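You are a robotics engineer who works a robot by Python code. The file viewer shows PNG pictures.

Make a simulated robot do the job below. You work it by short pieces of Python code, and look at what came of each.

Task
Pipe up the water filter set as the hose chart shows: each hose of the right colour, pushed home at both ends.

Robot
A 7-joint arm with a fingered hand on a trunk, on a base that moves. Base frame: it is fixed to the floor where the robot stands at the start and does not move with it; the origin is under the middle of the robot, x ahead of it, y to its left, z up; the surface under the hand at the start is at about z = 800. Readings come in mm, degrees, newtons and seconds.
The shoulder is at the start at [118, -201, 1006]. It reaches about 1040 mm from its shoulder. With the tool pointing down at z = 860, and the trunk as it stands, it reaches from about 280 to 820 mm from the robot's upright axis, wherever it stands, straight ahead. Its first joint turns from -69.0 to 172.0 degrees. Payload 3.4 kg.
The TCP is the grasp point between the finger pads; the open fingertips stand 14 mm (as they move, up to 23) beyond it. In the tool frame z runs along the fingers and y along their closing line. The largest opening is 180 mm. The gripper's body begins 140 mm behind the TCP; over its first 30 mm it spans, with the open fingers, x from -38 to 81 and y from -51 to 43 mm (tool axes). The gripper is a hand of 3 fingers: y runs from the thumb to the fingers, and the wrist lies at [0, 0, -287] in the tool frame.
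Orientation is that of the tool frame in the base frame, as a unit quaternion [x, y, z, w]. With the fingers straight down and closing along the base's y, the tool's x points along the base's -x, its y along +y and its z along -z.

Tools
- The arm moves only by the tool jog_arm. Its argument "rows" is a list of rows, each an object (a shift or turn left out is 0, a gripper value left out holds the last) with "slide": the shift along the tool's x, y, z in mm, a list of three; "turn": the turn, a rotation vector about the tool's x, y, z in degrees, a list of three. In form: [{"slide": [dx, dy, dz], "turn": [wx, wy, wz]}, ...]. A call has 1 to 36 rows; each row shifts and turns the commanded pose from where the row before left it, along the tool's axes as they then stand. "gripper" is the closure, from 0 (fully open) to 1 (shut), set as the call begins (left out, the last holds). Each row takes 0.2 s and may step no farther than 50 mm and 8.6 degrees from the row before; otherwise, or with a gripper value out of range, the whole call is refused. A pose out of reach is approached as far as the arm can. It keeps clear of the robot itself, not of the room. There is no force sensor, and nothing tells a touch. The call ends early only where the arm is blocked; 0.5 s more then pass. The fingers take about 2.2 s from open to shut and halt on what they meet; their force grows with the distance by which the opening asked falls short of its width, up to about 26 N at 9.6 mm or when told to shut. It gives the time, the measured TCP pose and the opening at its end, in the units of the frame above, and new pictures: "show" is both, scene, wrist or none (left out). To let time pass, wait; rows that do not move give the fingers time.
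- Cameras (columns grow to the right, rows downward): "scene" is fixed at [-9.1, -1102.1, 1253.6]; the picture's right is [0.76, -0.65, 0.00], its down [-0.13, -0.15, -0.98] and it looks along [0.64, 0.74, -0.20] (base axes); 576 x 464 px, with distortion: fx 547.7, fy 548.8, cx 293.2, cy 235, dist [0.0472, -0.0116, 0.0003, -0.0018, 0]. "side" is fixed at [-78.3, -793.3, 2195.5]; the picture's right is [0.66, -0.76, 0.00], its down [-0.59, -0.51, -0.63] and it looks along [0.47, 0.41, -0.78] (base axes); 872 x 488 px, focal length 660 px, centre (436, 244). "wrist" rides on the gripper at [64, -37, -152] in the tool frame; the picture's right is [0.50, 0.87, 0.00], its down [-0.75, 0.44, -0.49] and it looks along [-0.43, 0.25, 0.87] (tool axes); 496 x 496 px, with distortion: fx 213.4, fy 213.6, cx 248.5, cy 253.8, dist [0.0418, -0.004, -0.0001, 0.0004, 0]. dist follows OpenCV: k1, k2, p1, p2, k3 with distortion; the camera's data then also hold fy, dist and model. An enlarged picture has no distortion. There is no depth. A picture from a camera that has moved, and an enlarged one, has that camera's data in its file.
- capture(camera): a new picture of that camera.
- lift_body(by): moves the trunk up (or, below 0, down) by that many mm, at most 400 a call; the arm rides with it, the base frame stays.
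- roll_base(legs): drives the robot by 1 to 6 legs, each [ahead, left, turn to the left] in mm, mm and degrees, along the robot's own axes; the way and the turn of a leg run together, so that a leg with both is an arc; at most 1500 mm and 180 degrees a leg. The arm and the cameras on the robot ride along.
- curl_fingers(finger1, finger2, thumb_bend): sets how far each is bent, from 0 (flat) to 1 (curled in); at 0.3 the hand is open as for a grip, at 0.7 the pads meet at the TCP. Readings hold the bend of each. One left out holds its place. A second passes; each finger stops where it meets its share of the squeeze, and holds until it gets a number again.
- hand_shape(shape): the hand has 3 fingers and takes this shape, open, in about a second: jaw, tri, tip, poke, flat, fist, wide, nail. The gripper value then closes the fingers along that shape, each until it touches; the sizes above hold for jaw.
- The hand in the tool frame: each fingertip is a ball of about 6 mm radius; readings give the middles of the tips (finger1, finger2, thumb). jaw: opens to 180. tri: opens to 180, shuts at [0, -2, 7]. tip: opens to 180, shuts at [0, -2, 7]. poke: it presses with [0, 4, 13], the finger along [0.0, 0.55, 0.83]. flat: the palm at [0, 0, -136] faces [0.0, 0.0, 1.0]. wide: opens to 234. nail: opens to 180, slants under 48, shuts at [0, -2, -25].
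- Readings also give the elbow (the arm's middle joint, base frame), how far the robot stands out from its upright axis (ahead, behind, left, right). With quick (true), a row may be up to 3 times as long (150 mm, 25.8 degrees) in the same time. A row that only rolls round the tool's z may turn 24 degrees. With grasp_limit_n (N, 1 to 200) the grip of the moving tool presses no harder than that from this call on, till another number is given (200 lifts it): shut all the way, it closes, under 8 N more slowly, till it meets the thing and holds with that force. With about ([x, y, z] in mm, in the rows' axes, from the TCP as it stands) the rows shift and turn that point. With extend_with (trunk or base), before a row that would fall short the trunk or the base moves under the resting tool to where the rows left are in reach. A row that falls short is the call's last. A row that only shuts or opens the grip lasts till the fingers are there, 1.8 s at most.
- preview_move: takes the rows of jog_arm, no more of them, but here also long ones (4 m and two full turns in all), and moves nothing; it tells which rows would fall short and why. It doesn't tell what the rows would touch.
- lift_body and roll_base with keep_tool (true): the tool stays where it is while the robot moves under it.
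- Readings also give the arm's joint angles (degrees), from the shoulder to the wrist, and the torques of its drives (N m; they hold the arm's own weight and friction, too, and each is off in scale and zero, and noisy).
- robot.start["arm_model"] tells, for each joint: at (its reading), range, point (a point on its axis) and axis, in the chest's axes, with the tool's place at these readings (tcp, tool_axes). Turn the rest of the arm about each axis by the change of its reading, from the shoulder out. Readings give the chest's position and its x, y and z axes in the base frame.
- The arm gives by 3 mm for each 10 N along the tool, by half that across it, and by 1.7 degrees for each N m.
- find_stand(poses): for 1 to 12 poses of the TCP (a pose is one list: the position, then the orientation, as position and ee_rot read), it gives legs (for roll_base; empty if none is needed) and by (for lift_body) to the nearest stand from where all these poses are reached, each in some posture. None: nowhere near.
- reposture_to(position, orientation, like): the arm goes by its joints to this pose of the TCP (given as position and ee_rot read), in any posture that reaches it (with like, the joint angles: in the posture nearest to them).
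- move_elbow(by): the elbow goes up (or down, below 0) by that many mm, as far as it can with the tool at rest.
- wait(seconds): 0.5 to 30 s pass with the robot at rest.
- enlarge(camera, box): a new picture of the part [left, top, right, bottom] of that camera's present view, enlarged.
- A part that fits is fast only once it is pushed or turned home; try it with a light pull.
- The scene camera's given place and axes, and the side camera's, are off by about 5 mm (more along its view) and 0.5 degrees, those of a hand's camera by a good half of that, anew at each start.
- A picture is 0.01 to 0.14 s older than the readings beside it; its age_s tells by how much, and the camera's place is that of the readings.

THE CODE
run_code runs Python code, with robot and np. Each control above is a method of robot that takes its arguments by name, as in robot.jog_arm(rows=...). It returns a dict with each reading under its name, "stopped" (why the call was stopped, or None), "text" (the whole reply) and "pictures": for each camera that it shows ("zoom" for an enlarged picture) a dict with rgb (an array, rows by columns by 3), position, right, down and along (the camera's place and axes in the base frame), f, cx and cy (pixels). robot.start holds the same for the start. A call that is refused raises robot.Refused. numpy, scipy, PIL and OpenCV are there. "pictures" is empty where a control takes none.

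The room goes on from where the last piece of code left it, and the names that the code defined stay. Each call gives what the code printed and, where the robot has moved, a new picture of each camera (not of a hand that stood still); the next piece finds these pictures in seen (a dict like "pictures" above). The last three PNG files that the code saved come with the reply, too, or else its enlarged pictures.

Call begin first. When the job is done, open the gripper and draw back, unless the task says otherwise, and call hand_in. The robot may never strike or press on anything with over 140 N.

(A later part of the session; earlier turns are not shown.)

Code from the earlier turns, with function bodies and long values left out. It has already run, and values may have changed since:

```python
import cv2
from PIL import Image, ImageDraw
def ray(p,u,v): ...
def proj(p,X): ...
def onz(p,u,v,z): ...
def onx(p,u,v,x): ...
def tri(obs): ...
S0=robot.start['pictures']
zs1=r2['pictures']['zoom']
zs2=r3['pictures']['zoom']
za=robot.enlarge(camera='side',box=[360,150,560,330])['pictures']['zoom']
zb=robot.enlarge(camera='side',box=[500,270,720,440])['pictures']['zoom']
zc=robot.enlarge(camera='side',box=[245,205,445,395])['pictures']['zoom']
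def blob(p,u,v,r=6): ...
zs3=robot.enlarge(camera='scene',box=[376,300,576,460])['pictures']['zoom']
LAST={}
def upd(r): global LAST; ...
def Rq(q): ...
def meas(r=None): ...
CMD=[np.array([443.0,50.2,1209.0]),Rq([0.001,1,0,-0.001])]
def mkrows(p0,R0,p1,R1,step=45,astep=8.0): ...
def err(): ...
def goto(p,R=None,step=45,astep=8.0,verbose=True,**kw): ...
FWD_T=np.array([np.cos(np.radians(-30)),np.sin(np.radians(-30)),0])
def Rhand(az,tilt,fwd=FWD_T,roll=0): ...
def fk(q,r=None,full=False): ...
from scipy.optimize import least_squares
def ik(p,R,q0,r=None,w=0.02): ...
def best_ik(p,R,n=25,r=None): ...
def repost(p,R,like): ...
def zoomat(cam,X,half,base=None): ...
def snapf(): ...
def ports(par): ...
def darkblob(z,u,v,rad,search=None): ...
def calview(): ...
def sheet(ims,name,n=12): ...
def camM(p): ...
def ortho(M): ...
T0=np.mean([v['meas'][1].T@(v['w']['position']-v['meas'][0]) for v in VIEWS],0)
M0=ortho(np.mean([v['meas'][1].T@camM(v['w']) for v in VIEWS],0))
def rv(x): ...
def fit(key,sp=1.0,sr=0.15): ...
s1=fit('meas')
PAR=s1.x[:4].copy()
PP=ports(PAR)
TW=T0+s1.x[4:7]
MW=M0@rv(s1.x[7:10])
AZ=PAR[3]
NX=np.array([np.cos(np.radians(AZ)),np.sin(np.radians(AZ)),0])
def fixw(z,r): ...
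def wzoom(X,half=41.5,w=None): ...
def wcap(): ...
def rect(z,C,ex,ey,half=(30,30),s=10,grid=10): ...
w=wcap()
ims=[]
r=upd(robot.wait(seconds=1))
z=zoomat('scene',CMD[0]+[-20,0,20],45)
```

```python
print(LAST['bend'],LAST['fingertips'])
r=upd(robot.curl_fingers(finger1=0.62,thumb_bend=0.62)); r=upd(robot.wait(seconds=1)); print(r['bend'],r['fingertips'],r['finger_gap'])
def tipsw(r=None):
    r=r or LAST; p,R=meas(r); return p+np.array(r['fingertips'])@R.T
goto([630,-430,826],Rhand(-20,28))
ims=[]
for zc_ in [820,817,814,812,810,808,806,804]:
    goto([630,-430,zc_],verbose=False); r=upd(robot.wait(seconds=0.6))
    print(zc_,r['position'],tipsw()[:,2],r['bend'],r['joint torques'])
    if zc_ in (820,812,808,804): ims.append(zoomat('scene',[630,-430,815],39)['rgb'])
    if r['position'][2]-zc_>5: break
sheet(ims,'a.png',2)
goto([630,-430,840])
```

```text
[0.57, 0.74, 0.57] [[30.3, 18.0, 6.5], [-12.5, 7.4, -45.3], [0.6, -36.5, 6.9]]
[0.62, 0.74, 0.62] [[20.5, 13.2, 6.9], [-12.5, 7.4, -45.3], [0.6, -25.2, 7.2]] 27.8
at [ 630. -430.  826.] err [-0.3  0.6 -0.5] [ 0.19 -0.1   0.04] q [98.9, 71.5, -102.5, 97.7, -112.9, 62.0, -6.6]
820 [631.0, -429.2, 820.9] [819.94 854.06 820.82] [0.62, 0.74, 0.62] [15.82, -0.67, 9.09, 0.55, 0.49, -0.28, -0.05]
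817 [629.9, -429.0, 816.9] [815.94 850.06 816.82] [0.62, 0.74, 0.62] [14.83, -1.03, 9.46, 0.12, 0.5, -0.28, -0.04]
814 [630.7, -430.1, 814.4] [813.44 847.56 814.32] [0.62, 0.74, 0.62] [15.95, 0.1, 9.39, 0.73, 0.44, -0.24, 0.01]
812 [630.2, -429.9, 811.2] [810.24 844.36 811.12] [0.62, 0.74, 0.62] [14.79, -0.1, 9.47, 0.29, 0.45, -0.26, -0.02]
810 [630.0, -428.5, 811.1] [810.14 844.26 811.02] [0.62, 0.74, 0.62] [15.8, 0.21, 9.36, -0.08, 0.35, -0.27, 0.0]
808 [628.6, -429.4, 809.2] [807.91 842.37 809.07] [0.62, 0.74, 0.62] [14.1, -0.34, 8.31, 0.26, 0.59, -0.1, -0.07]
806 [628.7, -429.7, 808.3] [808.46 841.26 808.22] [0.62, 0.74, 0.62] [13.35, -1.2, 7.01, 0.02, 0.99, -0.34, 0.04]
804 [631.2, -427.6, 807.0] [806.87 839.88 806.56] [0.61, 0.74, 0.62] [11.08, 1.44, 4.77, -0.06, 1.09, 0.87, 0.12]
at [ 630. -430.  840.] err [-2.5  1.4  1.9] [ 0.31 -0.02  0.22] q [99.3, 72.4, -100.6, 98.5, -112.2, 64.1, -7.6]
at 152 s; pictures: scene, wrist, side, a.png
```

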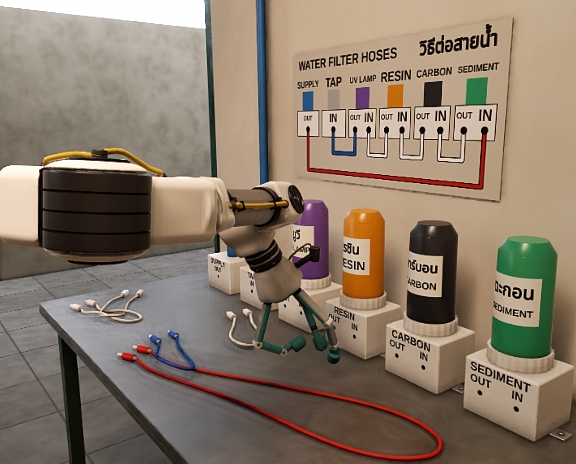

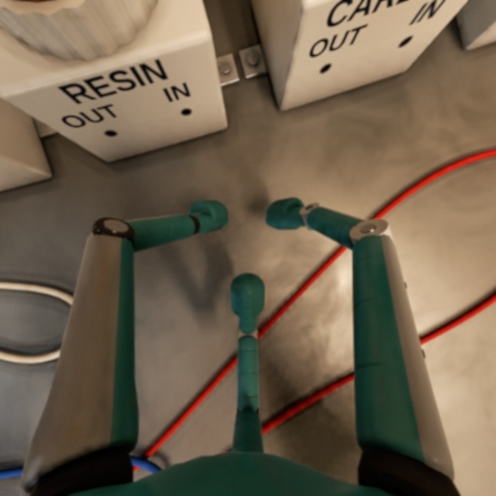

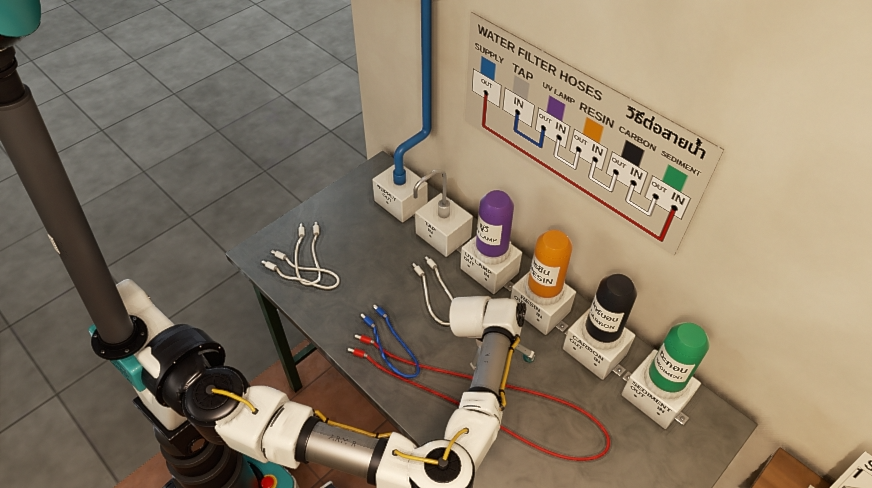

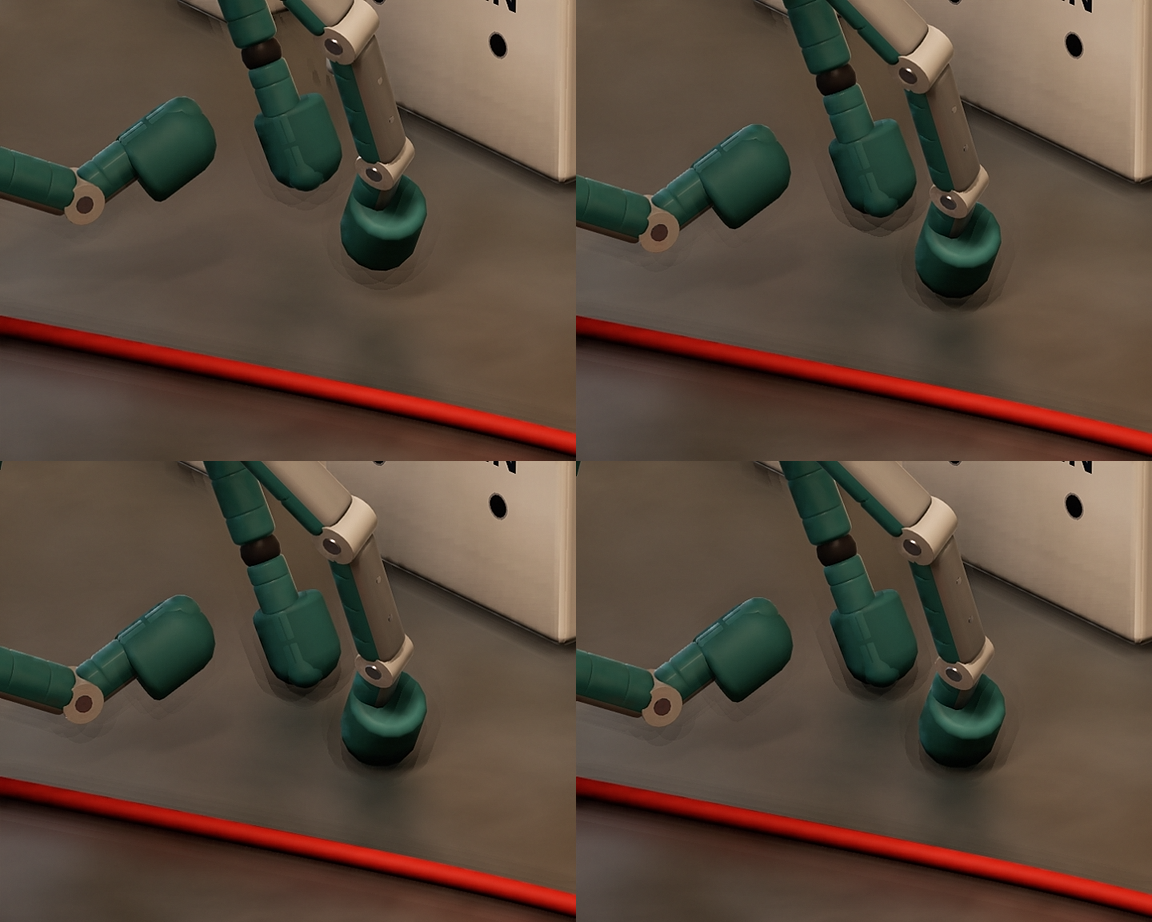

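```python
OBS={'scene':[],'side':[]}
for n,a,b in [('sup',(52,162),(238,142)),('tap',(149,205),(355,233)),('uvo',(244,247),(459,314)),('uvi',(290,268),(506,351)),('reo',(386,310),(596,421)),('rei',(444,336),(647,461))]:
    OBS['scene'].append((PP[n],zs1,darkblob(zs1,*a,4,6)[:2],0.3)); OBS['side'].append((PP[n],za,darkblob(za,*b,3.3,5)[:2],0.3))
for n,a,b in [('cao',(61,161),(334,225)),('cai',(138,196),(393,271)),('seo',(300,267),(508,361)),('sei',(403,313),(575,412))]:
    OBS['scene'].append((PP[n],zs3,darkblob(zs3,*a,6,8)[:2],0.3)); OBS['side'].append((PP[n],zb,darkblob(zb,*b,4,6)[:2],0.3))
for X,a,b in [([476.05,-69.6,807.2],(322,232),(479,282)),([515.9,-73.6,807.2],(386,219),(511,258))]:
    OBS['scene'].append((np.array(X),zs2,a,2.5)); OBS['side'].append((np.array(X),zc,b,2))
CAL={}
def fixc(z,cam,x=None):
    x=CAL[cam] if x is None else x; z=dict(z); M=rv(x[3:])@ortho(camM(S0[cam]))
    z['position']=S0[cam]['position']+x[:3]; z['right'],z['down'],z['along']=M.T; return z
for cam in OBS:
    def f(x): return np.concatenate([x[:3]/6,x[3:]/0.5]+[(proj(fixc(z,cam,x),X)-np.array(uv))/sg for X,z,uv,sg in OBS[cam]])
    s=least_squares(f,np.zeros(6)); CAL[cam]=s.x; print(cam,s.x,s.fun[6:])
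def fz(cam,X,half=None):
    half=half or (39 if cam=='scene' else 41)
    return fixc(zoomat(cam,X,half,base=fixc(S0[cam],cam)),cam)
RB,RS,LS,LB=7.2,3.175,15.0,41.0
def basis(d):
    a=np.cross(d,[0,0,1.]); 
    if np.linalg.norm(a)<0.1: a=np.cross(d,[1.,0,0])
    a/=np.linalg.norm(a); return a,np.cross(a,d)
def circ(t,d,s,r,n=36):
    a,b=basis(d); th=np.arange(n)*2*np.pi/n
    return t-d*s+r*(np.cos(th)[:,None]*a+np.sin(th)[:,None]*b)
def parts():
    return [[(0,1.75),(1.5,RS),(LS,RS)],[(LS,RB-0.7),(LS+0.7,RB),(LB-0.7,RB),(LB,RB-0.7)],[(LB,4.8),(LB+8,3.8)]]
def outline(z,t,d,ds=0.8,skip=0):
    """silhouette samples: model coordinates (s,a,b) and image normals"""
    a,b=basis(d); B=np.stack([-d,a,b],1); H=[];V=[]
    for pt in parts():
        X=np.vstack([circ(t,d,s,r,48) for s,r in pt]); uv=proj(z,X).astype(np.float32)
        idx=cv2.convexHull(uv,returnPoints=False).ravel(); H.append(uv[idx]); V.append(X[idx])
    pxmm=z['f']/((t-z['position'])@z['along']); out=[]
    for k in (0,1):
        h=H[k];c=h.mean(0);acc=0
        for i in range(len(h)):
            j=(i+1)%len(h); e=h[j]-h[i]; L=np.linalg.norm(e)
            if L<1e-6: continue
            n=np.array([e[1],-e[0]])/L
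            if n@(h[i]-c)<0: n=-n
            while acc<L:
                w=acc/L; q=h[i]+w*e; X=V[k][i]+w*(V[k][j]-V[k][i]); acc+=ds*pxmm
                if any(cv2.pointPolygonTest(H[m],(float(q[0]),float(q[1])),True)>-0.5*pxmm for m in range(3) if m!=k): continue
                mc=B.T@(X-t)
                if mc[0]<skip: continue
                out.append((mc,n,q))
            acc-=L
    return out,pxmm
def teal(c): return (c[...,1]>c[...,0]*1.25+2)&(c[...,1]>c[...,2]*0.9)
def edges(z,ol,pxmm,w):
    if 'sm' not in z: z['sm']=cv2.GaussianBlur(z['rgb'].astype(np.float32),(0,0),1.0)
    im=z['sm']; res=[]; ks=np.arange(-w*pxmm-2,w*pxmm+2.01,0.5)
    for mc,n,q in ol:
        pts=(q+ks[:,None]*n).astype(np.float32)
        if pts.min()<1 or pts[:,0].max()>im.shape[1]-2 or pts[:,1].max()>im.shape[0]-2: continue
        c=cv2.remap(im,pts[None,:,0].copy(),pts[None,:,1].copy(),cv2.INTER_LINEAR)[0]
        if teal(c[:len(ks)//2+1]).any(): continue
        g=np.linalg.norm(c[4:]-c[:-4],axis=1); kk=ks[2:-2]
        i=(g*np.exp(-0.5*(kk/(w*pxmm))**2)).argmax()
        if g[i]<9 or i in (0,len(g)-1): continue
        res.append((mc,n,q+kk[i]*n))
    return res
def dirv(az,el): a,e=np.radians([az,el]); return np.array([np.cos(e)*np.cos(a),np.cos(e)*np.sin(a),np.sin(e)])
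def azel(d): return np.degrees(np.arctan2(d[1],d[0])),np.degrees(np.arcsin(d[2]))
def fitplug(zs,t,d,sig=(5,5,5,10,10),ws=(3,2,1.2,0.8,0.6),skip=0):
    x0=np.r_[t,azel(d)]; x=x0.copy()
    for w in ws:
        E=[]
        for z in zs:
            ol,pm=outline(z,x[:3],dirv(*x[3:]),skip=skip); e=edges(z,ol,pm,w)
            if e: E.append((z,pm,np.array([a[0] for a in e]),np.array([a[1] for a in e]),np.array([a[2] for a in e])))
        def f(x):
            d=dirv(*x[3:]);a,b=basis(d);B=np.stack([-d,a,b],1)
            return np.concatenate([(x-x0)/np.array(sig)]+[((np.atleast_2d(proj(z,x[:3]+mc@B.T))-q)*n).sum(1)/pm/max(0.15,w/4) for z,pm,mc,n,q in E])
        s=least_squares(f,x,loss='cauchy'); x=s.x
    info=dict(n=[len(e[2]) for e in E],med=float(np.median(np.abs(s.fun[5:]))*max(0.15,w/4)) if E else None)
    return x[:3],dirv(*x[3:]),info
def overlay(z,t,d,size=420,span=32,C=None,marks=()):
    ol,pm=outline(z,t,d); c=proj(z,t-d*20 if C is None else C); k=size/(2*span*pm)
    M=np.array([[k,0,size/2-k*c[0]],[0,k,size/2-k*c[1]]]); im=cv2.warpAffine(z['rgb'],M,(size,size),flags=cv2.INTER_CUBIC)
    for mc,n,q in ol:
        p=M@np.r_[q,1]; cv2.circle(im,(int(round(p[0])),int(round(p[1]))),1,(0,255,0),-1)
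    for X in marks:
        p=M@np.r_[proj(z,X),1]; cv2.circle(im,(int(round(p[0])),int(round(p[1]))),2,(255,0,255),-1)
    return im
ims=[]
for t,az in [([476,-69.5,807.2],85),([516,-73.5,807.2],85)]:
    t=np.array(t);d=dirv(az,0); zz=[wzoom(t,w=None)][:0]+[fz('scene',t),fz('side',t)]
    t2,d2,info=fitplug(zz,t,d); print(t2,azel(d2),info); ims+=[overlay(z,t2,d2) for z in zz]
sheet(ims,'a.png',4)
```

```text
scene [ 4.09 -3.3  -2.69  0.33  0.48  0.09] [-0.09 -0.08 -0.15 -0.03 -0.03 -0.22  0.01  0.15  0.2   0.07  0.43  0.42
  0.05 -0.11 -0.03  0.07 -0.05 -0.11 -0.16 -0.06 -0.39  0.08 -0.59 -0.67]
side [ 2.44  2.03  1.09 -0.25 -0.07  0.19] [ 0.03  0.22  0.01  0.03  0.06 -0.08  0.12  0.05  0.06 -0.01  0.09 -0.05
 -0.08 -0.02 -0.02  0.01  0.06  0.13 -0.05 -0.16 -0.89 -0.47 -0.94 -0.3 ]
[476.8  -70.19 806.81] (np.float64(85.48614740832161), np.float64(0.9200311683294534)) {'n': [78, 109], 'med': 0.03811820400540059}
[516.62 -74.68 806.48] (np.float64(83.21299438513057), np.float64(-4.6733389650261605)) {'n': [73, 105], 'med': 0.040283203218751375}
at 152 s; pictures: a.png
```

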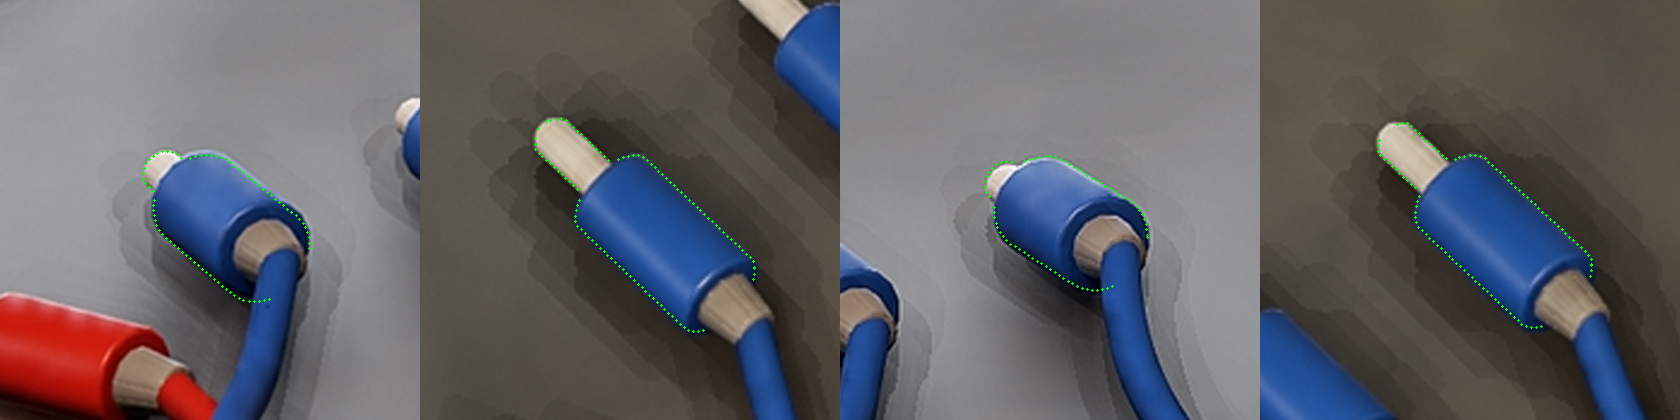

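```python
def fitplug(zs,t,d,sig=(5,5,5,10,10),ws=(3,2,1.2,0.8,0.6),skip=0,sh=None):
    sh=np.repeat(sh if sh is not None else [0.3]*len(zs),2)
    x0=np.r_[t,azel(d),np.zeros(2*len(zs))]; x=x0.copy(); sg=np.r_[sig,sh]
    def shifted(i,x,pm):
        z=zs[i]
        if 'sm' not in z: z['sm']=cv2.GaussianBlur(z['rgb'].astype(np.float32),(0,0),1.0)
        z=dict(z); z['cx']=z['cx']+x[5+2*i]*pm; z['cy']=z['cy']+x[6+2*i]*pm; return z
    pms=[z['f']/((t-z['position'])@z['along']) for z in zs]
    for w in ws:
        E=[]
        for i in range(len(zs)):
            z=shifted(i,x,pms[i]); ol,pm=outline(z,x[:3],dirv(*x[3:5]),skip=skip); e=edges(z,ol,pm,w)
            if e: E.append((i,pm,np.array([a[0] for a in e]),np.array([a[1] for a in e]),np.array([a[2] for a in e])))
        sc=max(0.2,w/3)
        def data(x):
            d=dirv(*x[3:5]);a,b=basis(d);B=np.stack([-d,a,b],1)
            return np.concatenate([np.zeros(0)]+[((np.atleast_2d(proj(shifted(i,x,pms[i]),x[:3]+mc@B.T))-q)*n).sum(1)/pm/sc for i,pm,mc,n,q in E])
        def f(x):
            r=data(x); return np.r_[(x-x0)/sg,0.5*np.sign(r)*np.sqrt(np.log1p(r*r))]
        s=least_squares(f,x); x=s.x
    r=data(x)*sc
    info=dict(n=[len(e[2]) for e in E],inl=int((np.abs(r)<0.25).sum()),shift=x[5:].round(2),sd=np.sqrt(np.diag(np.linalg.inv(s.jac.T@s.jac)))[:5].round(2))
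    global FZ; FZ=[shifted(i,x,pms[i]) for i in range(len(zs))]
    return x[:3],dirv(*x[3:5]),info
def show(t,d,name='a.png',extra=[],**k): sheet([overlay(z,t,d,**k) for z in FZ]+extra,name,4)
goto([620,-300,900],Rhand(30,28))
goto([668,-95,880],Rhand(78,28)); upd(robot.wait(seconds=1))
w=wcap(); ims=[]
for t,az in [([676,-60,807.2],78),([716,-71,807.2],78)]:
    t=np.array(t);d=dirv(az,0); zz=[wzoom(t-20*d,w=w),fz('scene',t),fz('side',t)]
    t2,d2,info=fitplug(zz,t,d,sh=[0.7,1,1]); print(t2,azel(d2),info); ims+=[overlay(z,t2,d2) for z in FZ]
sheet(ims,'a.png',3)
```

```text
at [ 620. -300.  900.] err [-2.1  1.3 -1.1] [ 0.25  0.06 -0.06] q [102.2, 71.8, -99.0, 99.8, -87.3, 58.7, -62.7]
at [668. -95. 880.] err [-2.8 -1.   1.7] [ 0.01 -0.23  0.  ] q [94.7, 43.7, -94.8, 77.0, -68.6, 65.0, -110.7]
[676.68 -61.46 809.04] (np.float64(76.28679165574754), np.float64(-0.9996924812674198)) {'n': [116, 74, 105], 'inl': 273, 'shift': array([-0.09, -0.41,  0.63,  1.5 ,  0.05,  0.17]), 'sd': array([0.56, 0.61, 0.86, 0.19, 0.4 ])}
[716.43 -71.39 806.76] (np.float64(74.39260127386378), np.float64(-6.2934837852702215)) {'n': [51, 68, 5], 'inl': 106, 'shift': array([-0.37, -0.29,  0.61,  0.74,  0.24,  0.01]), 'sd': array([0.63, 0.62, 0.97, 0.38, 0.41])}
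at 157 s; pictures: scene, wrist, side, a.png
```

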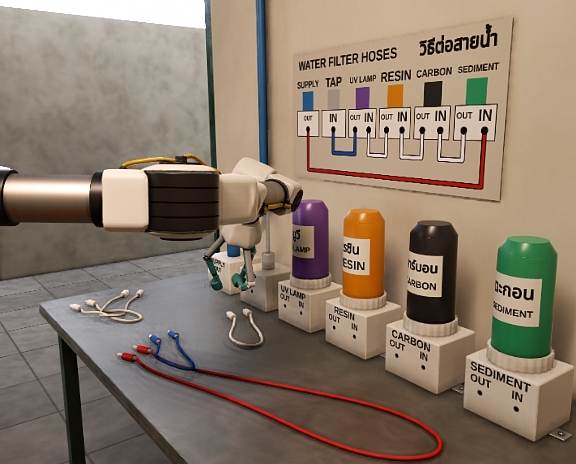

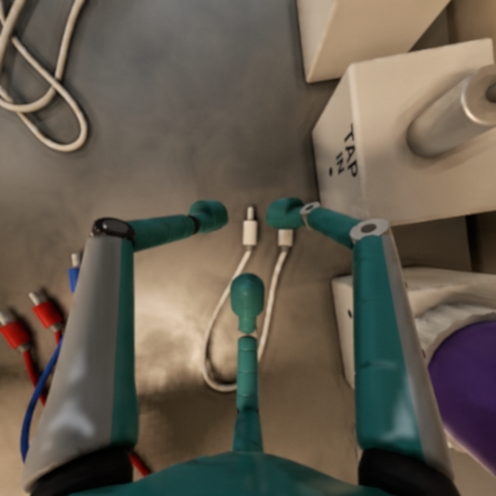

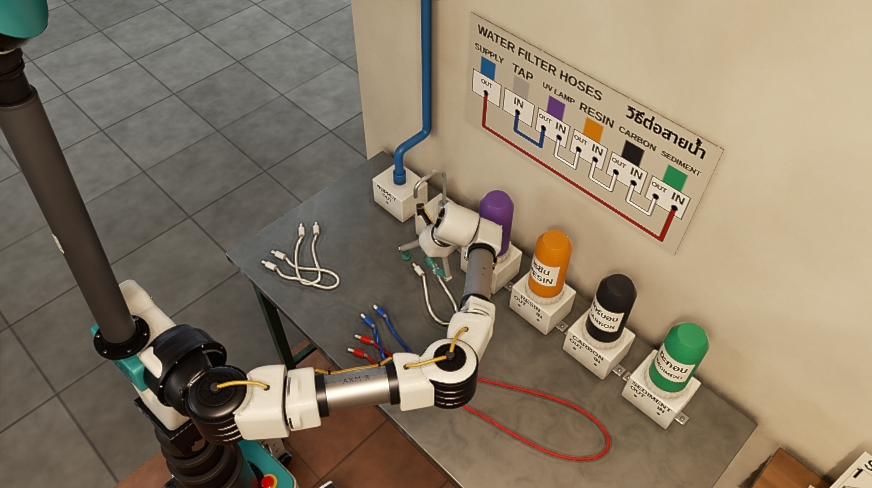

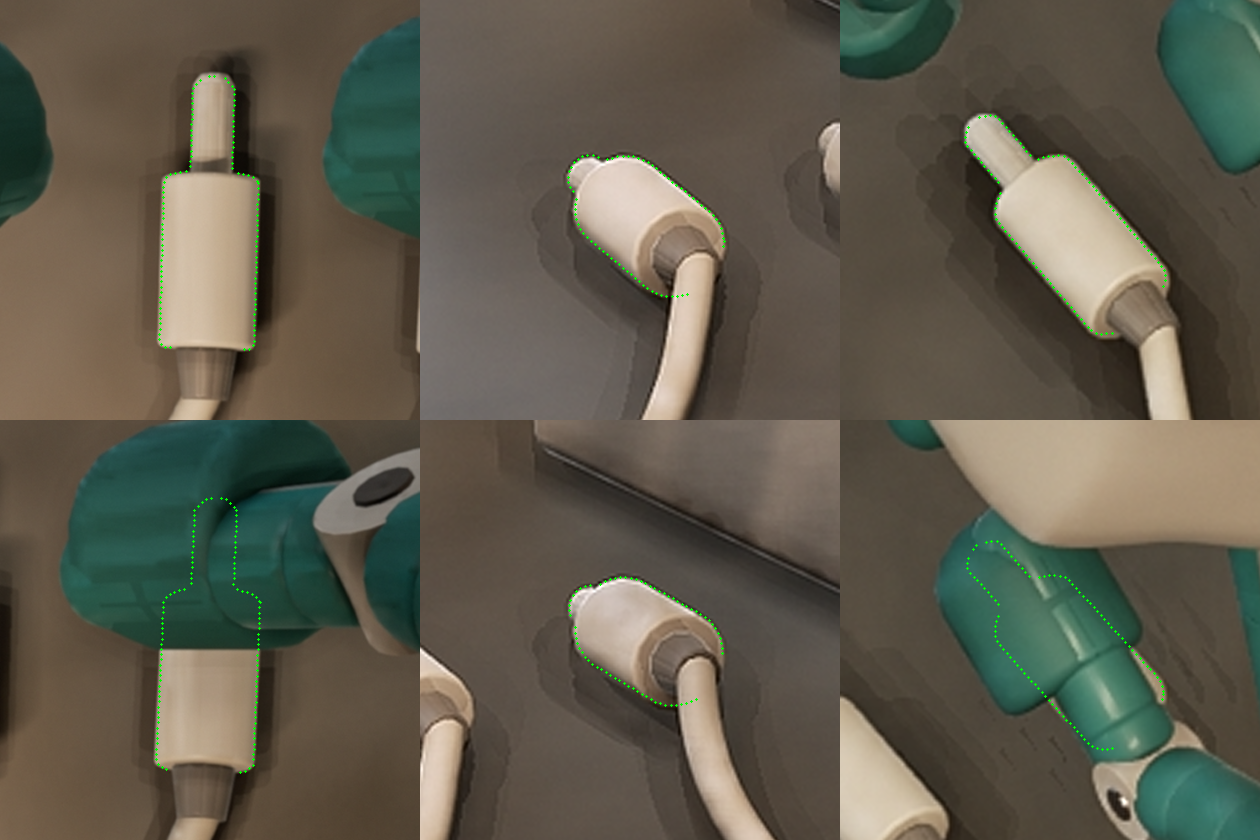

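```python
GT=7.6*FWD_T+np.array([0,0,7.])
def settle(p,tol=0.9,n=3,verbose=True):
    p=np.array(p,float)
    for i in range(n):
        upd(robot.wait(seconds=0.5)); e=p-meas()[0]
        if np.linalg.norm(e)<tol: break
        goto(CMD[0]+np.clip(e,-5,5)*0.85,verbose=False)
    else: upd(robot.wait(seconds=0.5))
    if verbose: print('settled',meas()[0]-p,'cmd off',CMD[0]-p)
def graspose(t,d,s=32,tilt=30,zb=807.8):
    R=Rhand(azel(d)[0],tilt); g=t-d*s; g=np.array([g[0],g[1],zb]); return g-R@GT,R
tA=np.array([676.7,-61.5,808]); dA=dirv(76.3,0)
pg,Rg=graspose(tA,dA); print(pg)
upd(robot.curl_fingers(finger1=0.63,thumb_bend=0.63))
goto(pg+[0,0,22],Rg); settle(pg+[0,0,22])
goto(CMD[0]+[0,0,-18],step=6); settle(pg+[0,0,3],n=2)
w=wcap(); zz=[wzoom(tA-20*dA,w=w),fz('scene',tA),fz('side',tA)]
t2,d2,info=fitplug(zz[:2],tA,dA,sh=[0.7,1]); print(t2,azel(d2),info,LAST['bend'],tipsw())
show(t2,d2,span=45,marks=tipsw(),size=500)
```

```text
[ 666.73 -102.38  810.06]
at [ 666.73 -102.38  832.06] err [-0.23  1.28 -0.66] [ 0.11 -0.11  0.28] q [89.5, 44.8, -95.6, 76.6, -68.3, 58.8, -113.2]
settled [0.87 0.88 2.14] cmd off [0.17 0.29 1.69]
at [ 666.9  -102.09  815.75] err [-1.4   0.49  0.35] [ 0.11 -0.11  0.28] q [88.0, 44.5, -95.6, 76.0, -68.7, 57.7, -114.0]
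settled [0.07 0.08 0.14] cmd off [ 1.56 -0.71  0.36]
[676.9  -61.47 809.36] (np.float64(76.12046181995377), np.float64(-1.8058814125323353)) {'n': [114, 74], 'inl': 171, 'shift': array([ 0.01, -0.37,  0.32,  2.  ]), 'sd': array([0.61, 0.68, 0.79, 0.21, 0.4 ])} [0.63, 0.74, 0.63] [[ 688.61  -93.62  811.59]
 [ 658.71 -136.67  845.09]
 [ 651.01  -84.49  811.62]]
at 165 s; pictures: scene, wrist, side, a.png
```

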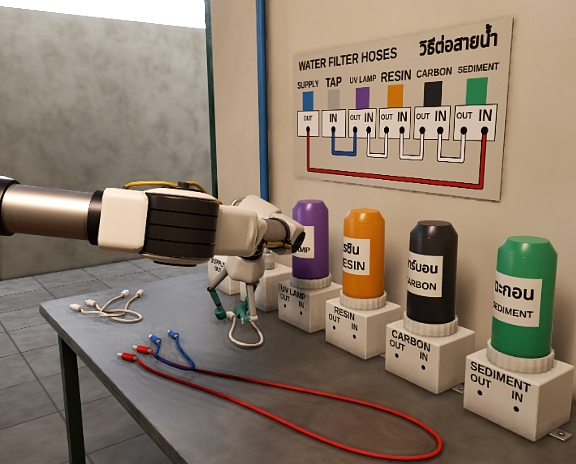

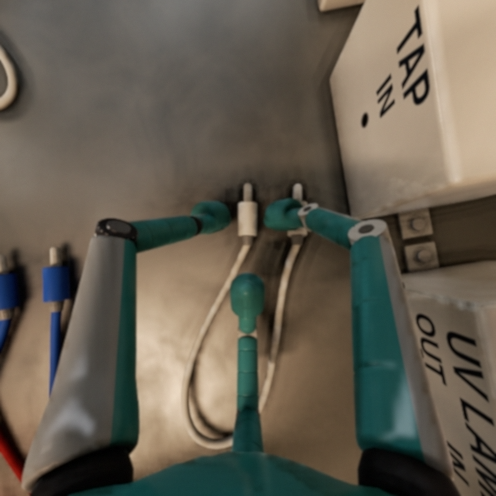

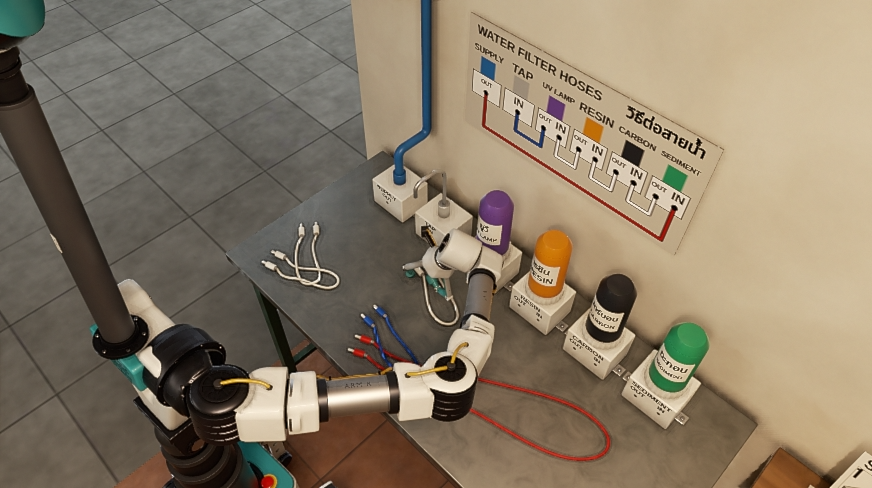

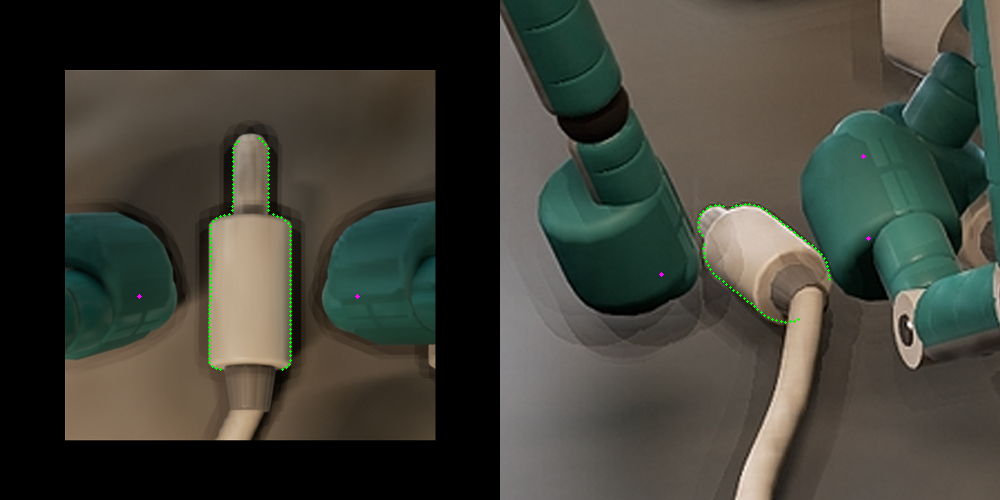

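```python
goto(CMD[0]+[0,0,-3]); upd(robot.wait(seconds=0.5)); print(LAST['position'],LAST['joint torques'])
r=upd(robot.curl_fingers(finger1=0.655,thumb_bend=0.655)); print(r['bend'],r['fingertips'])
r=upd(robot.curl_fingers(finger1=0.72,thumb_bend=0.72)); r=upd(robot.wait(seconds=1)); print(r['bend'],r['fingertips'],r['position'],r['joint torques'])
zz=[wzoom(tA-20*dA),fz('scene',tA)]
t2,d2,info=fitplug(zz,tA,dA,sh=[0.7,1]); print(t2,azel(d2),info)
ims=[overlay(z,t2,d2,span=35) for z in FZ]
goto(CMD[0]+[0,0,30],step=8); r=upd(robot.wait(seconds=1)); print(r['bend'],r['fingertips'])
t3=t2+[0,0,30]
zz=[wzoom(t3-20*dA),fz('scene',t3)]
t3,d3,info=fitplug(zz,t3,d2,sh=[0.7,1]); print(t3,azel(d3),info)
show(t3,d3,span=35,extra=ims)
```

```text
at [ 668.29 -103.1   810.42] err [-0.49  0.6   0.68] [ 0.11 -0.11  0.28] q [87.4, 44.3, -95.5, 75.3, -68.6, 57.5, -114.6]
[667.9, -102.5, 811.1] [22.94, 1.91, 9.11, 0.31, 1.04, -0.33, 0.06]
[0.65, 0.74, 0.66] [[15.1, 9.1, 6.0], [-12.5, 7.4, -45.3], [-0.4, -17.2, 8.3]]
[0.64, 0.74, 0.73] [[14.3, 15.5, 9.9], [-12.5, 7.4, -45.3], [0.2, -0.3, 3.5]] [667.3, -102.6, 812.7] [20.62, 1.75, 7.11, 0.58, 0.22, -0.3, 0.07]
[675.23 -62.48 805.14] (np.float64(88.07090999981607), np.float64(2.880512484984108)) {'n': [44, 11], 'inl': 35, 'shift': array([-0.04,  0.  ,  0.06,  0.1 ]), 'sd': array([0.71, 0.77, 1.52, 1.02, 2.12])}
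at [ 668.29 -103.1   840.42] err [-0.69 -0.7  -0.22] [ 0.23 -0.05  0.19] q [89.7, 45.0, -94.7, 76.6, -68.6, 59.9, -112.9]
[0.63, 0.74, 0.74] [[15.8, 15.8, 10.6], [-12.5, 7.4, -45.3], [0.5, 1.3, 4.1]]
[672.57 -62.29 836.46] (np.float64(97.73981000303478), np.float64(2.112784558719763)) {'n': [42, 8], 'inl': 44, 'shift': array([ 0.17,  0.11, -0.5 , -0.11]), 'sd': array([0.66, 0.78, 1.81, 0.47, 2.52])}
at 172 s; pictures: scene, wrist, side, a.png
```

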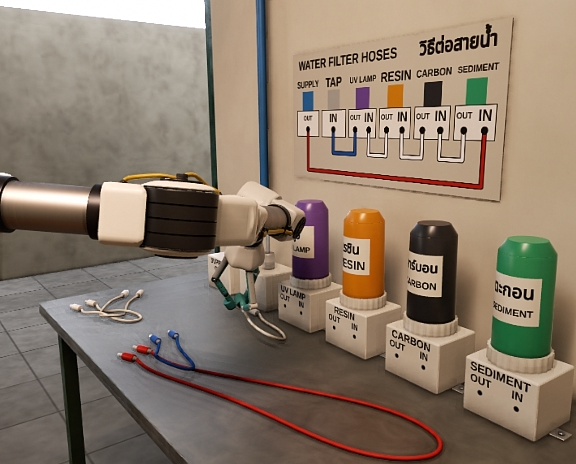

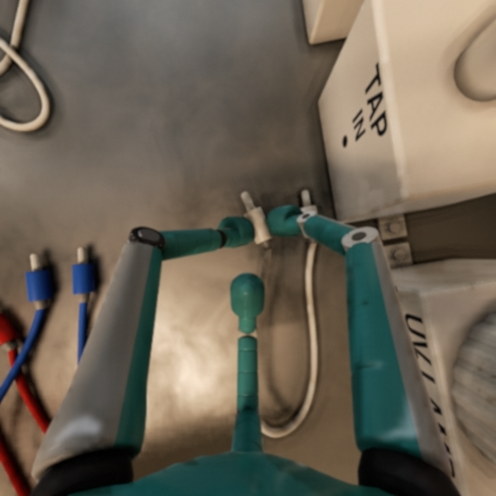

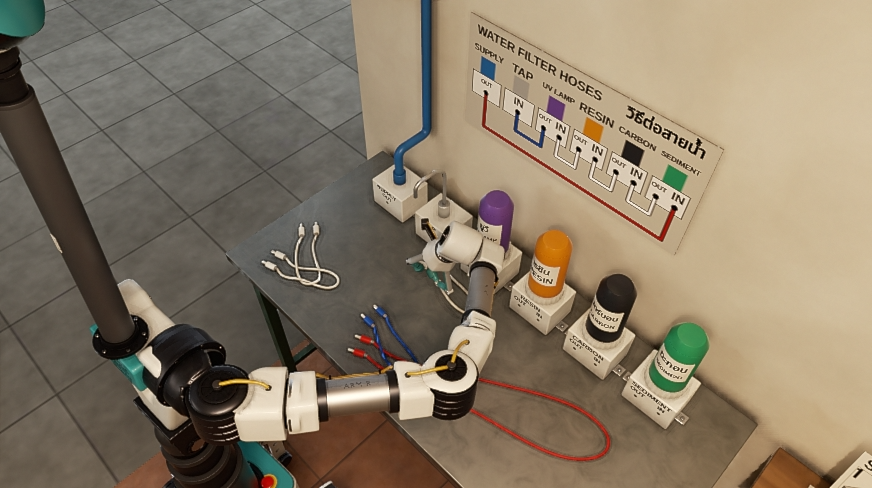

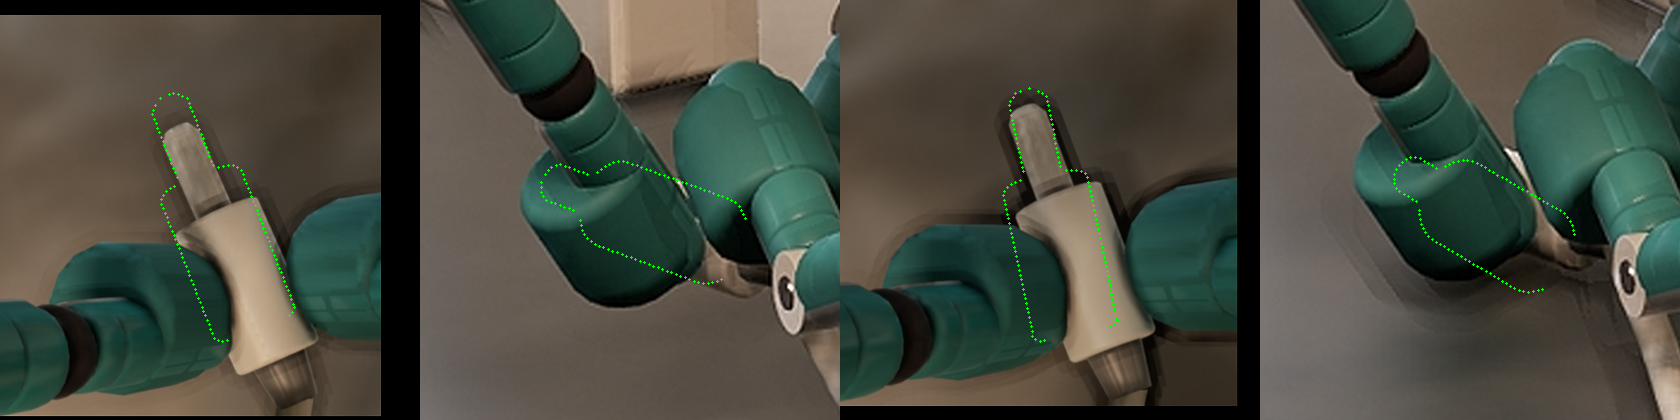

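```python
goto(CMD[0]+[0,0,-27],step=8)
ims=[]
def pf(r=None):
    r=r or LAST; T=np.array(r['fingertips']); LT=np.cross([0,0,1],FWD_T)
    return 'bend %s f1(f,s,z) %s th %s'%(r['bend'],np.round([T[0]@FWD_T,T[0]@LT,T[0][2]],1),np.round([T[2]@FWD_T,T[2]@LT,T[2][2]],1))
def gz():
    p,R=meas(); return wzoom(p+R@GT+Rhand_fwd()*8)
def Rhand_fwd():
    f=CMD[1]@FWD_T; f[2]=0; return f/np.linalg.norm(f)
for b in [(0.72,0.70),(0.72,0.685),(0.70,0.675),(0.68,0.665),(0.63,0.63)]:
    upd(robot.curl_fingers(finger1=b[0],thumb_bend=b[1])); upd(robot.wait(seconds=0.8)); print(b,pf()); ims.append(gz()['rgb'])
sheet(ims,'a.png',3)
```

```text
at [ 668.29 -103.1   813.42] err [-1.09  0.6   0.48] [ 0.23 -0.05  0.19] q [87.2, 44.5, -94.7, 75.6, -69.1, 58.1, -114.3]
(0.72, 0.7) bend [0.73, 0.74, 0.74] f1(f,s,z) [ 8.1 -7.3  3.6] th [-2.5  3.5  2. ]
(0.72, 0.685) bend [0.73, 0.74, 0.75] f1(f,s,z) [ 8.9 -9.9  2.1] th [-0.7  1.6  2.8]
(0.7, 0.675) bend [0.7, 0.74, 0.67] f1(f,s,z) [3.4 5.9 6.3] th [  6.8 -11.8   7.5]
(0.68, 0.665) bend [0.68, 0.74, 0.66] f1(f,s,z) [5.  8.5 6.8] th [  7.1 -12.9   7.3]
(0.63, 0.63) bend [0.63, 0.74, 0.63] f1(f,s,z) [11.  19.4  7.1] th [ 10.8 -19.2   6.9]
at 182 s; pictures: scene, wrist, side, a.png
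```

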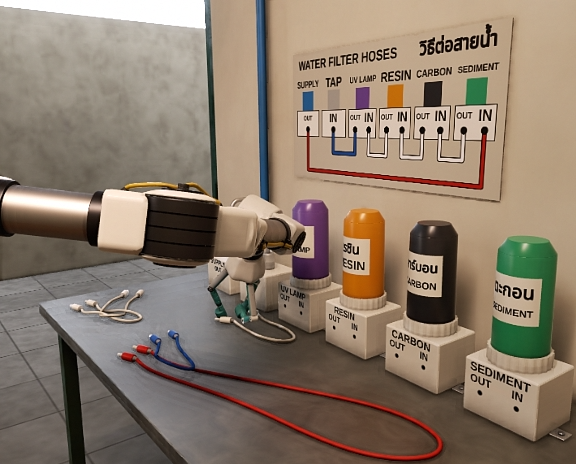

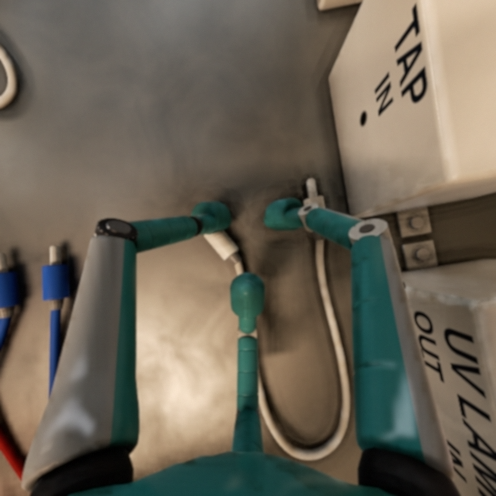

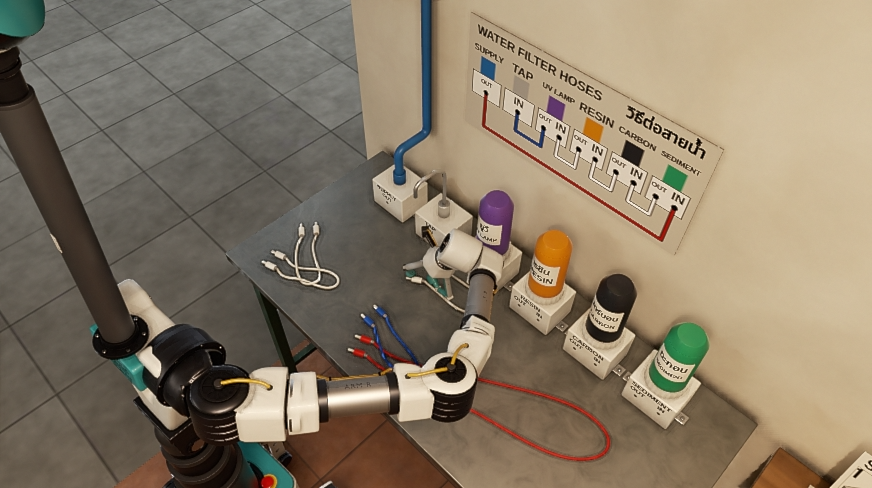

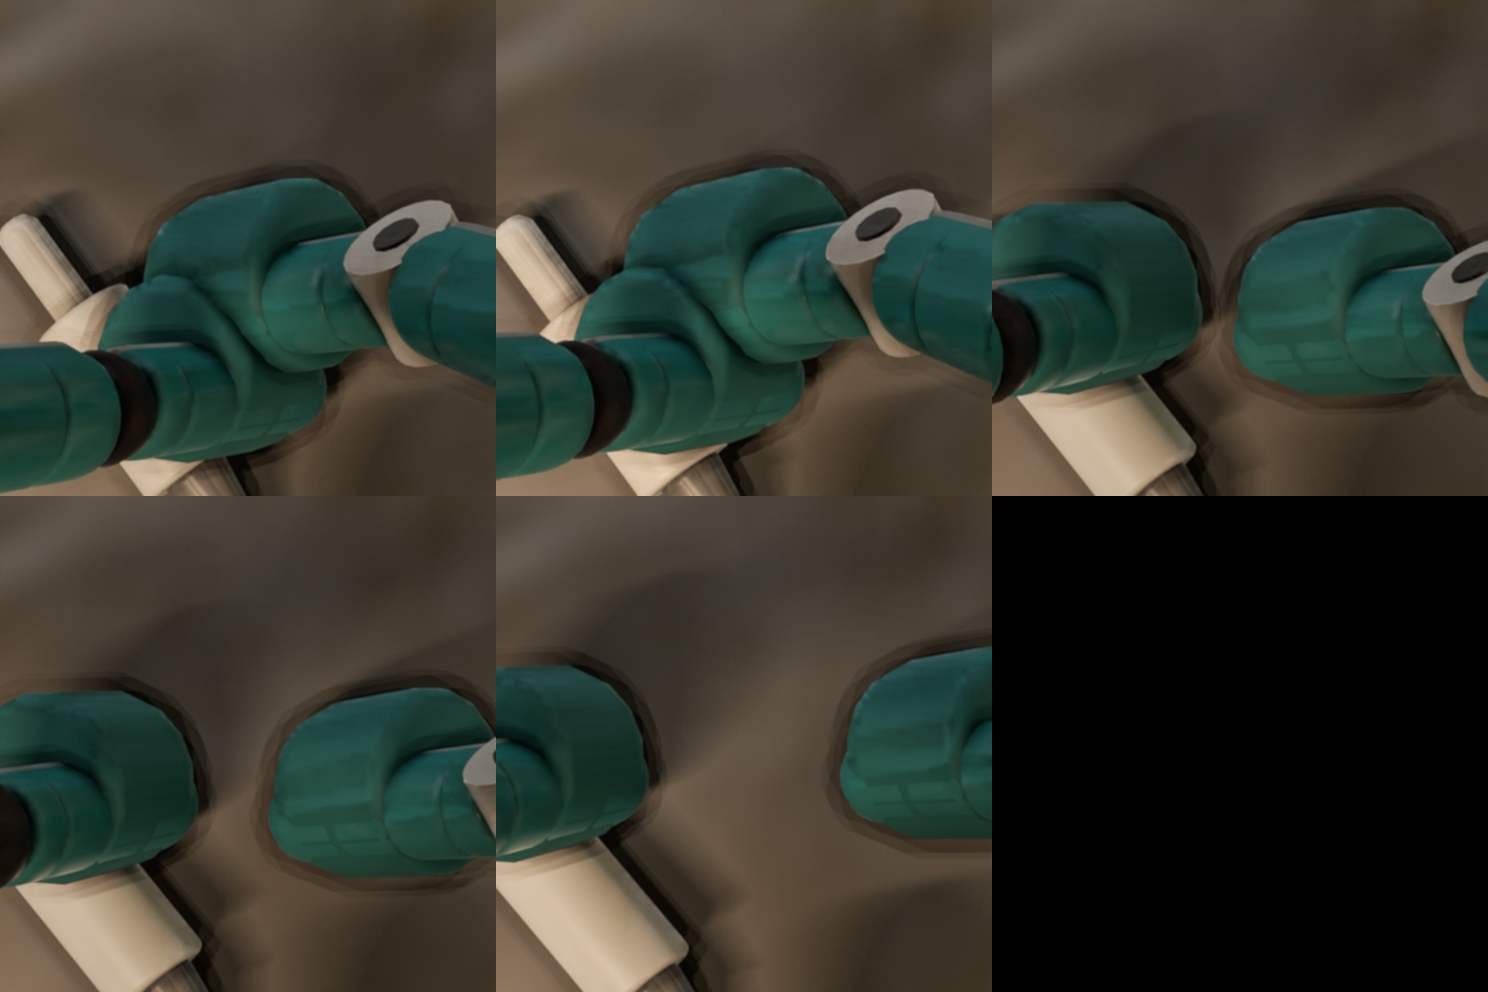

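```python
goto(CMD[0]+[-15,0,50],step=15); upd(robot.wait(seconds=0.7))
sc0=fixc(S0['scene'],'scene'); zaf=fixc(za,'side'); zbf=fixc(zb,'side')
print('purple top',tri([(sc0,310,201.5),(zaf,537,133)]),'orange',tri([(sc0,364,210),(zaf,692,245)]),'green',tri([(sc0,528,240),(zbf,672,186)]))
print('spout',tri([(sc0,232,218),(zaf,316,127)]),'arch',tri([(sc0,252,198),(zaf,375,58)]))
print('box back corner',onz(zaf,603,277,882),onz(zaf,526,331,882),onz(zaf,440,263,882))
print('table corners',onz(fixc(S0['side'],'side'),226,252,800),onz(zbf,860,443,800))
w=wcap(); C=onz(w,*proj(w,[655,-105,808]),808)
Image.fromarray(rect(wzoom([650,-105,808],half=70,w=w),[650,-105,808],[1,0,0],[0,1,0],half=(60,60),s=7)).save('a.png')
```

```text
at [ 653.29 -103.1   863.42] err [-0.49 -1.3  -1.02] [ 0.09 -0.14  0.38] q [92.2, 47.1, -95.3, 80.6, -68.6, 60.7, -110.4]
purple top (array([ 797.72, -221.89, 1076.37]), [0.03, 0.03]) orange (array([ 782.66, -392.76, 1078.73]), [1.3, 1.3]) green (array([ 764.33, -731.11, 1076.29]), [0.41, 0.41])
spout (array([ 710.99,  -45.09, 1027.81]), [0.52, 0.52]) arch (array([ 771.15,  -54.27, 1071.86]), [6.63, 6.63])
box back corner [ 845.64 -281.33  882.  ] [ 748.86 -265.88  882.  ] [ 758.01 -156.35  882.  ]
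table corners [379.67 346.98 800.  ] [ 857.71 -936.14  800.  ]
at 184 s; pictures: scene, wrist, side, a.png
```

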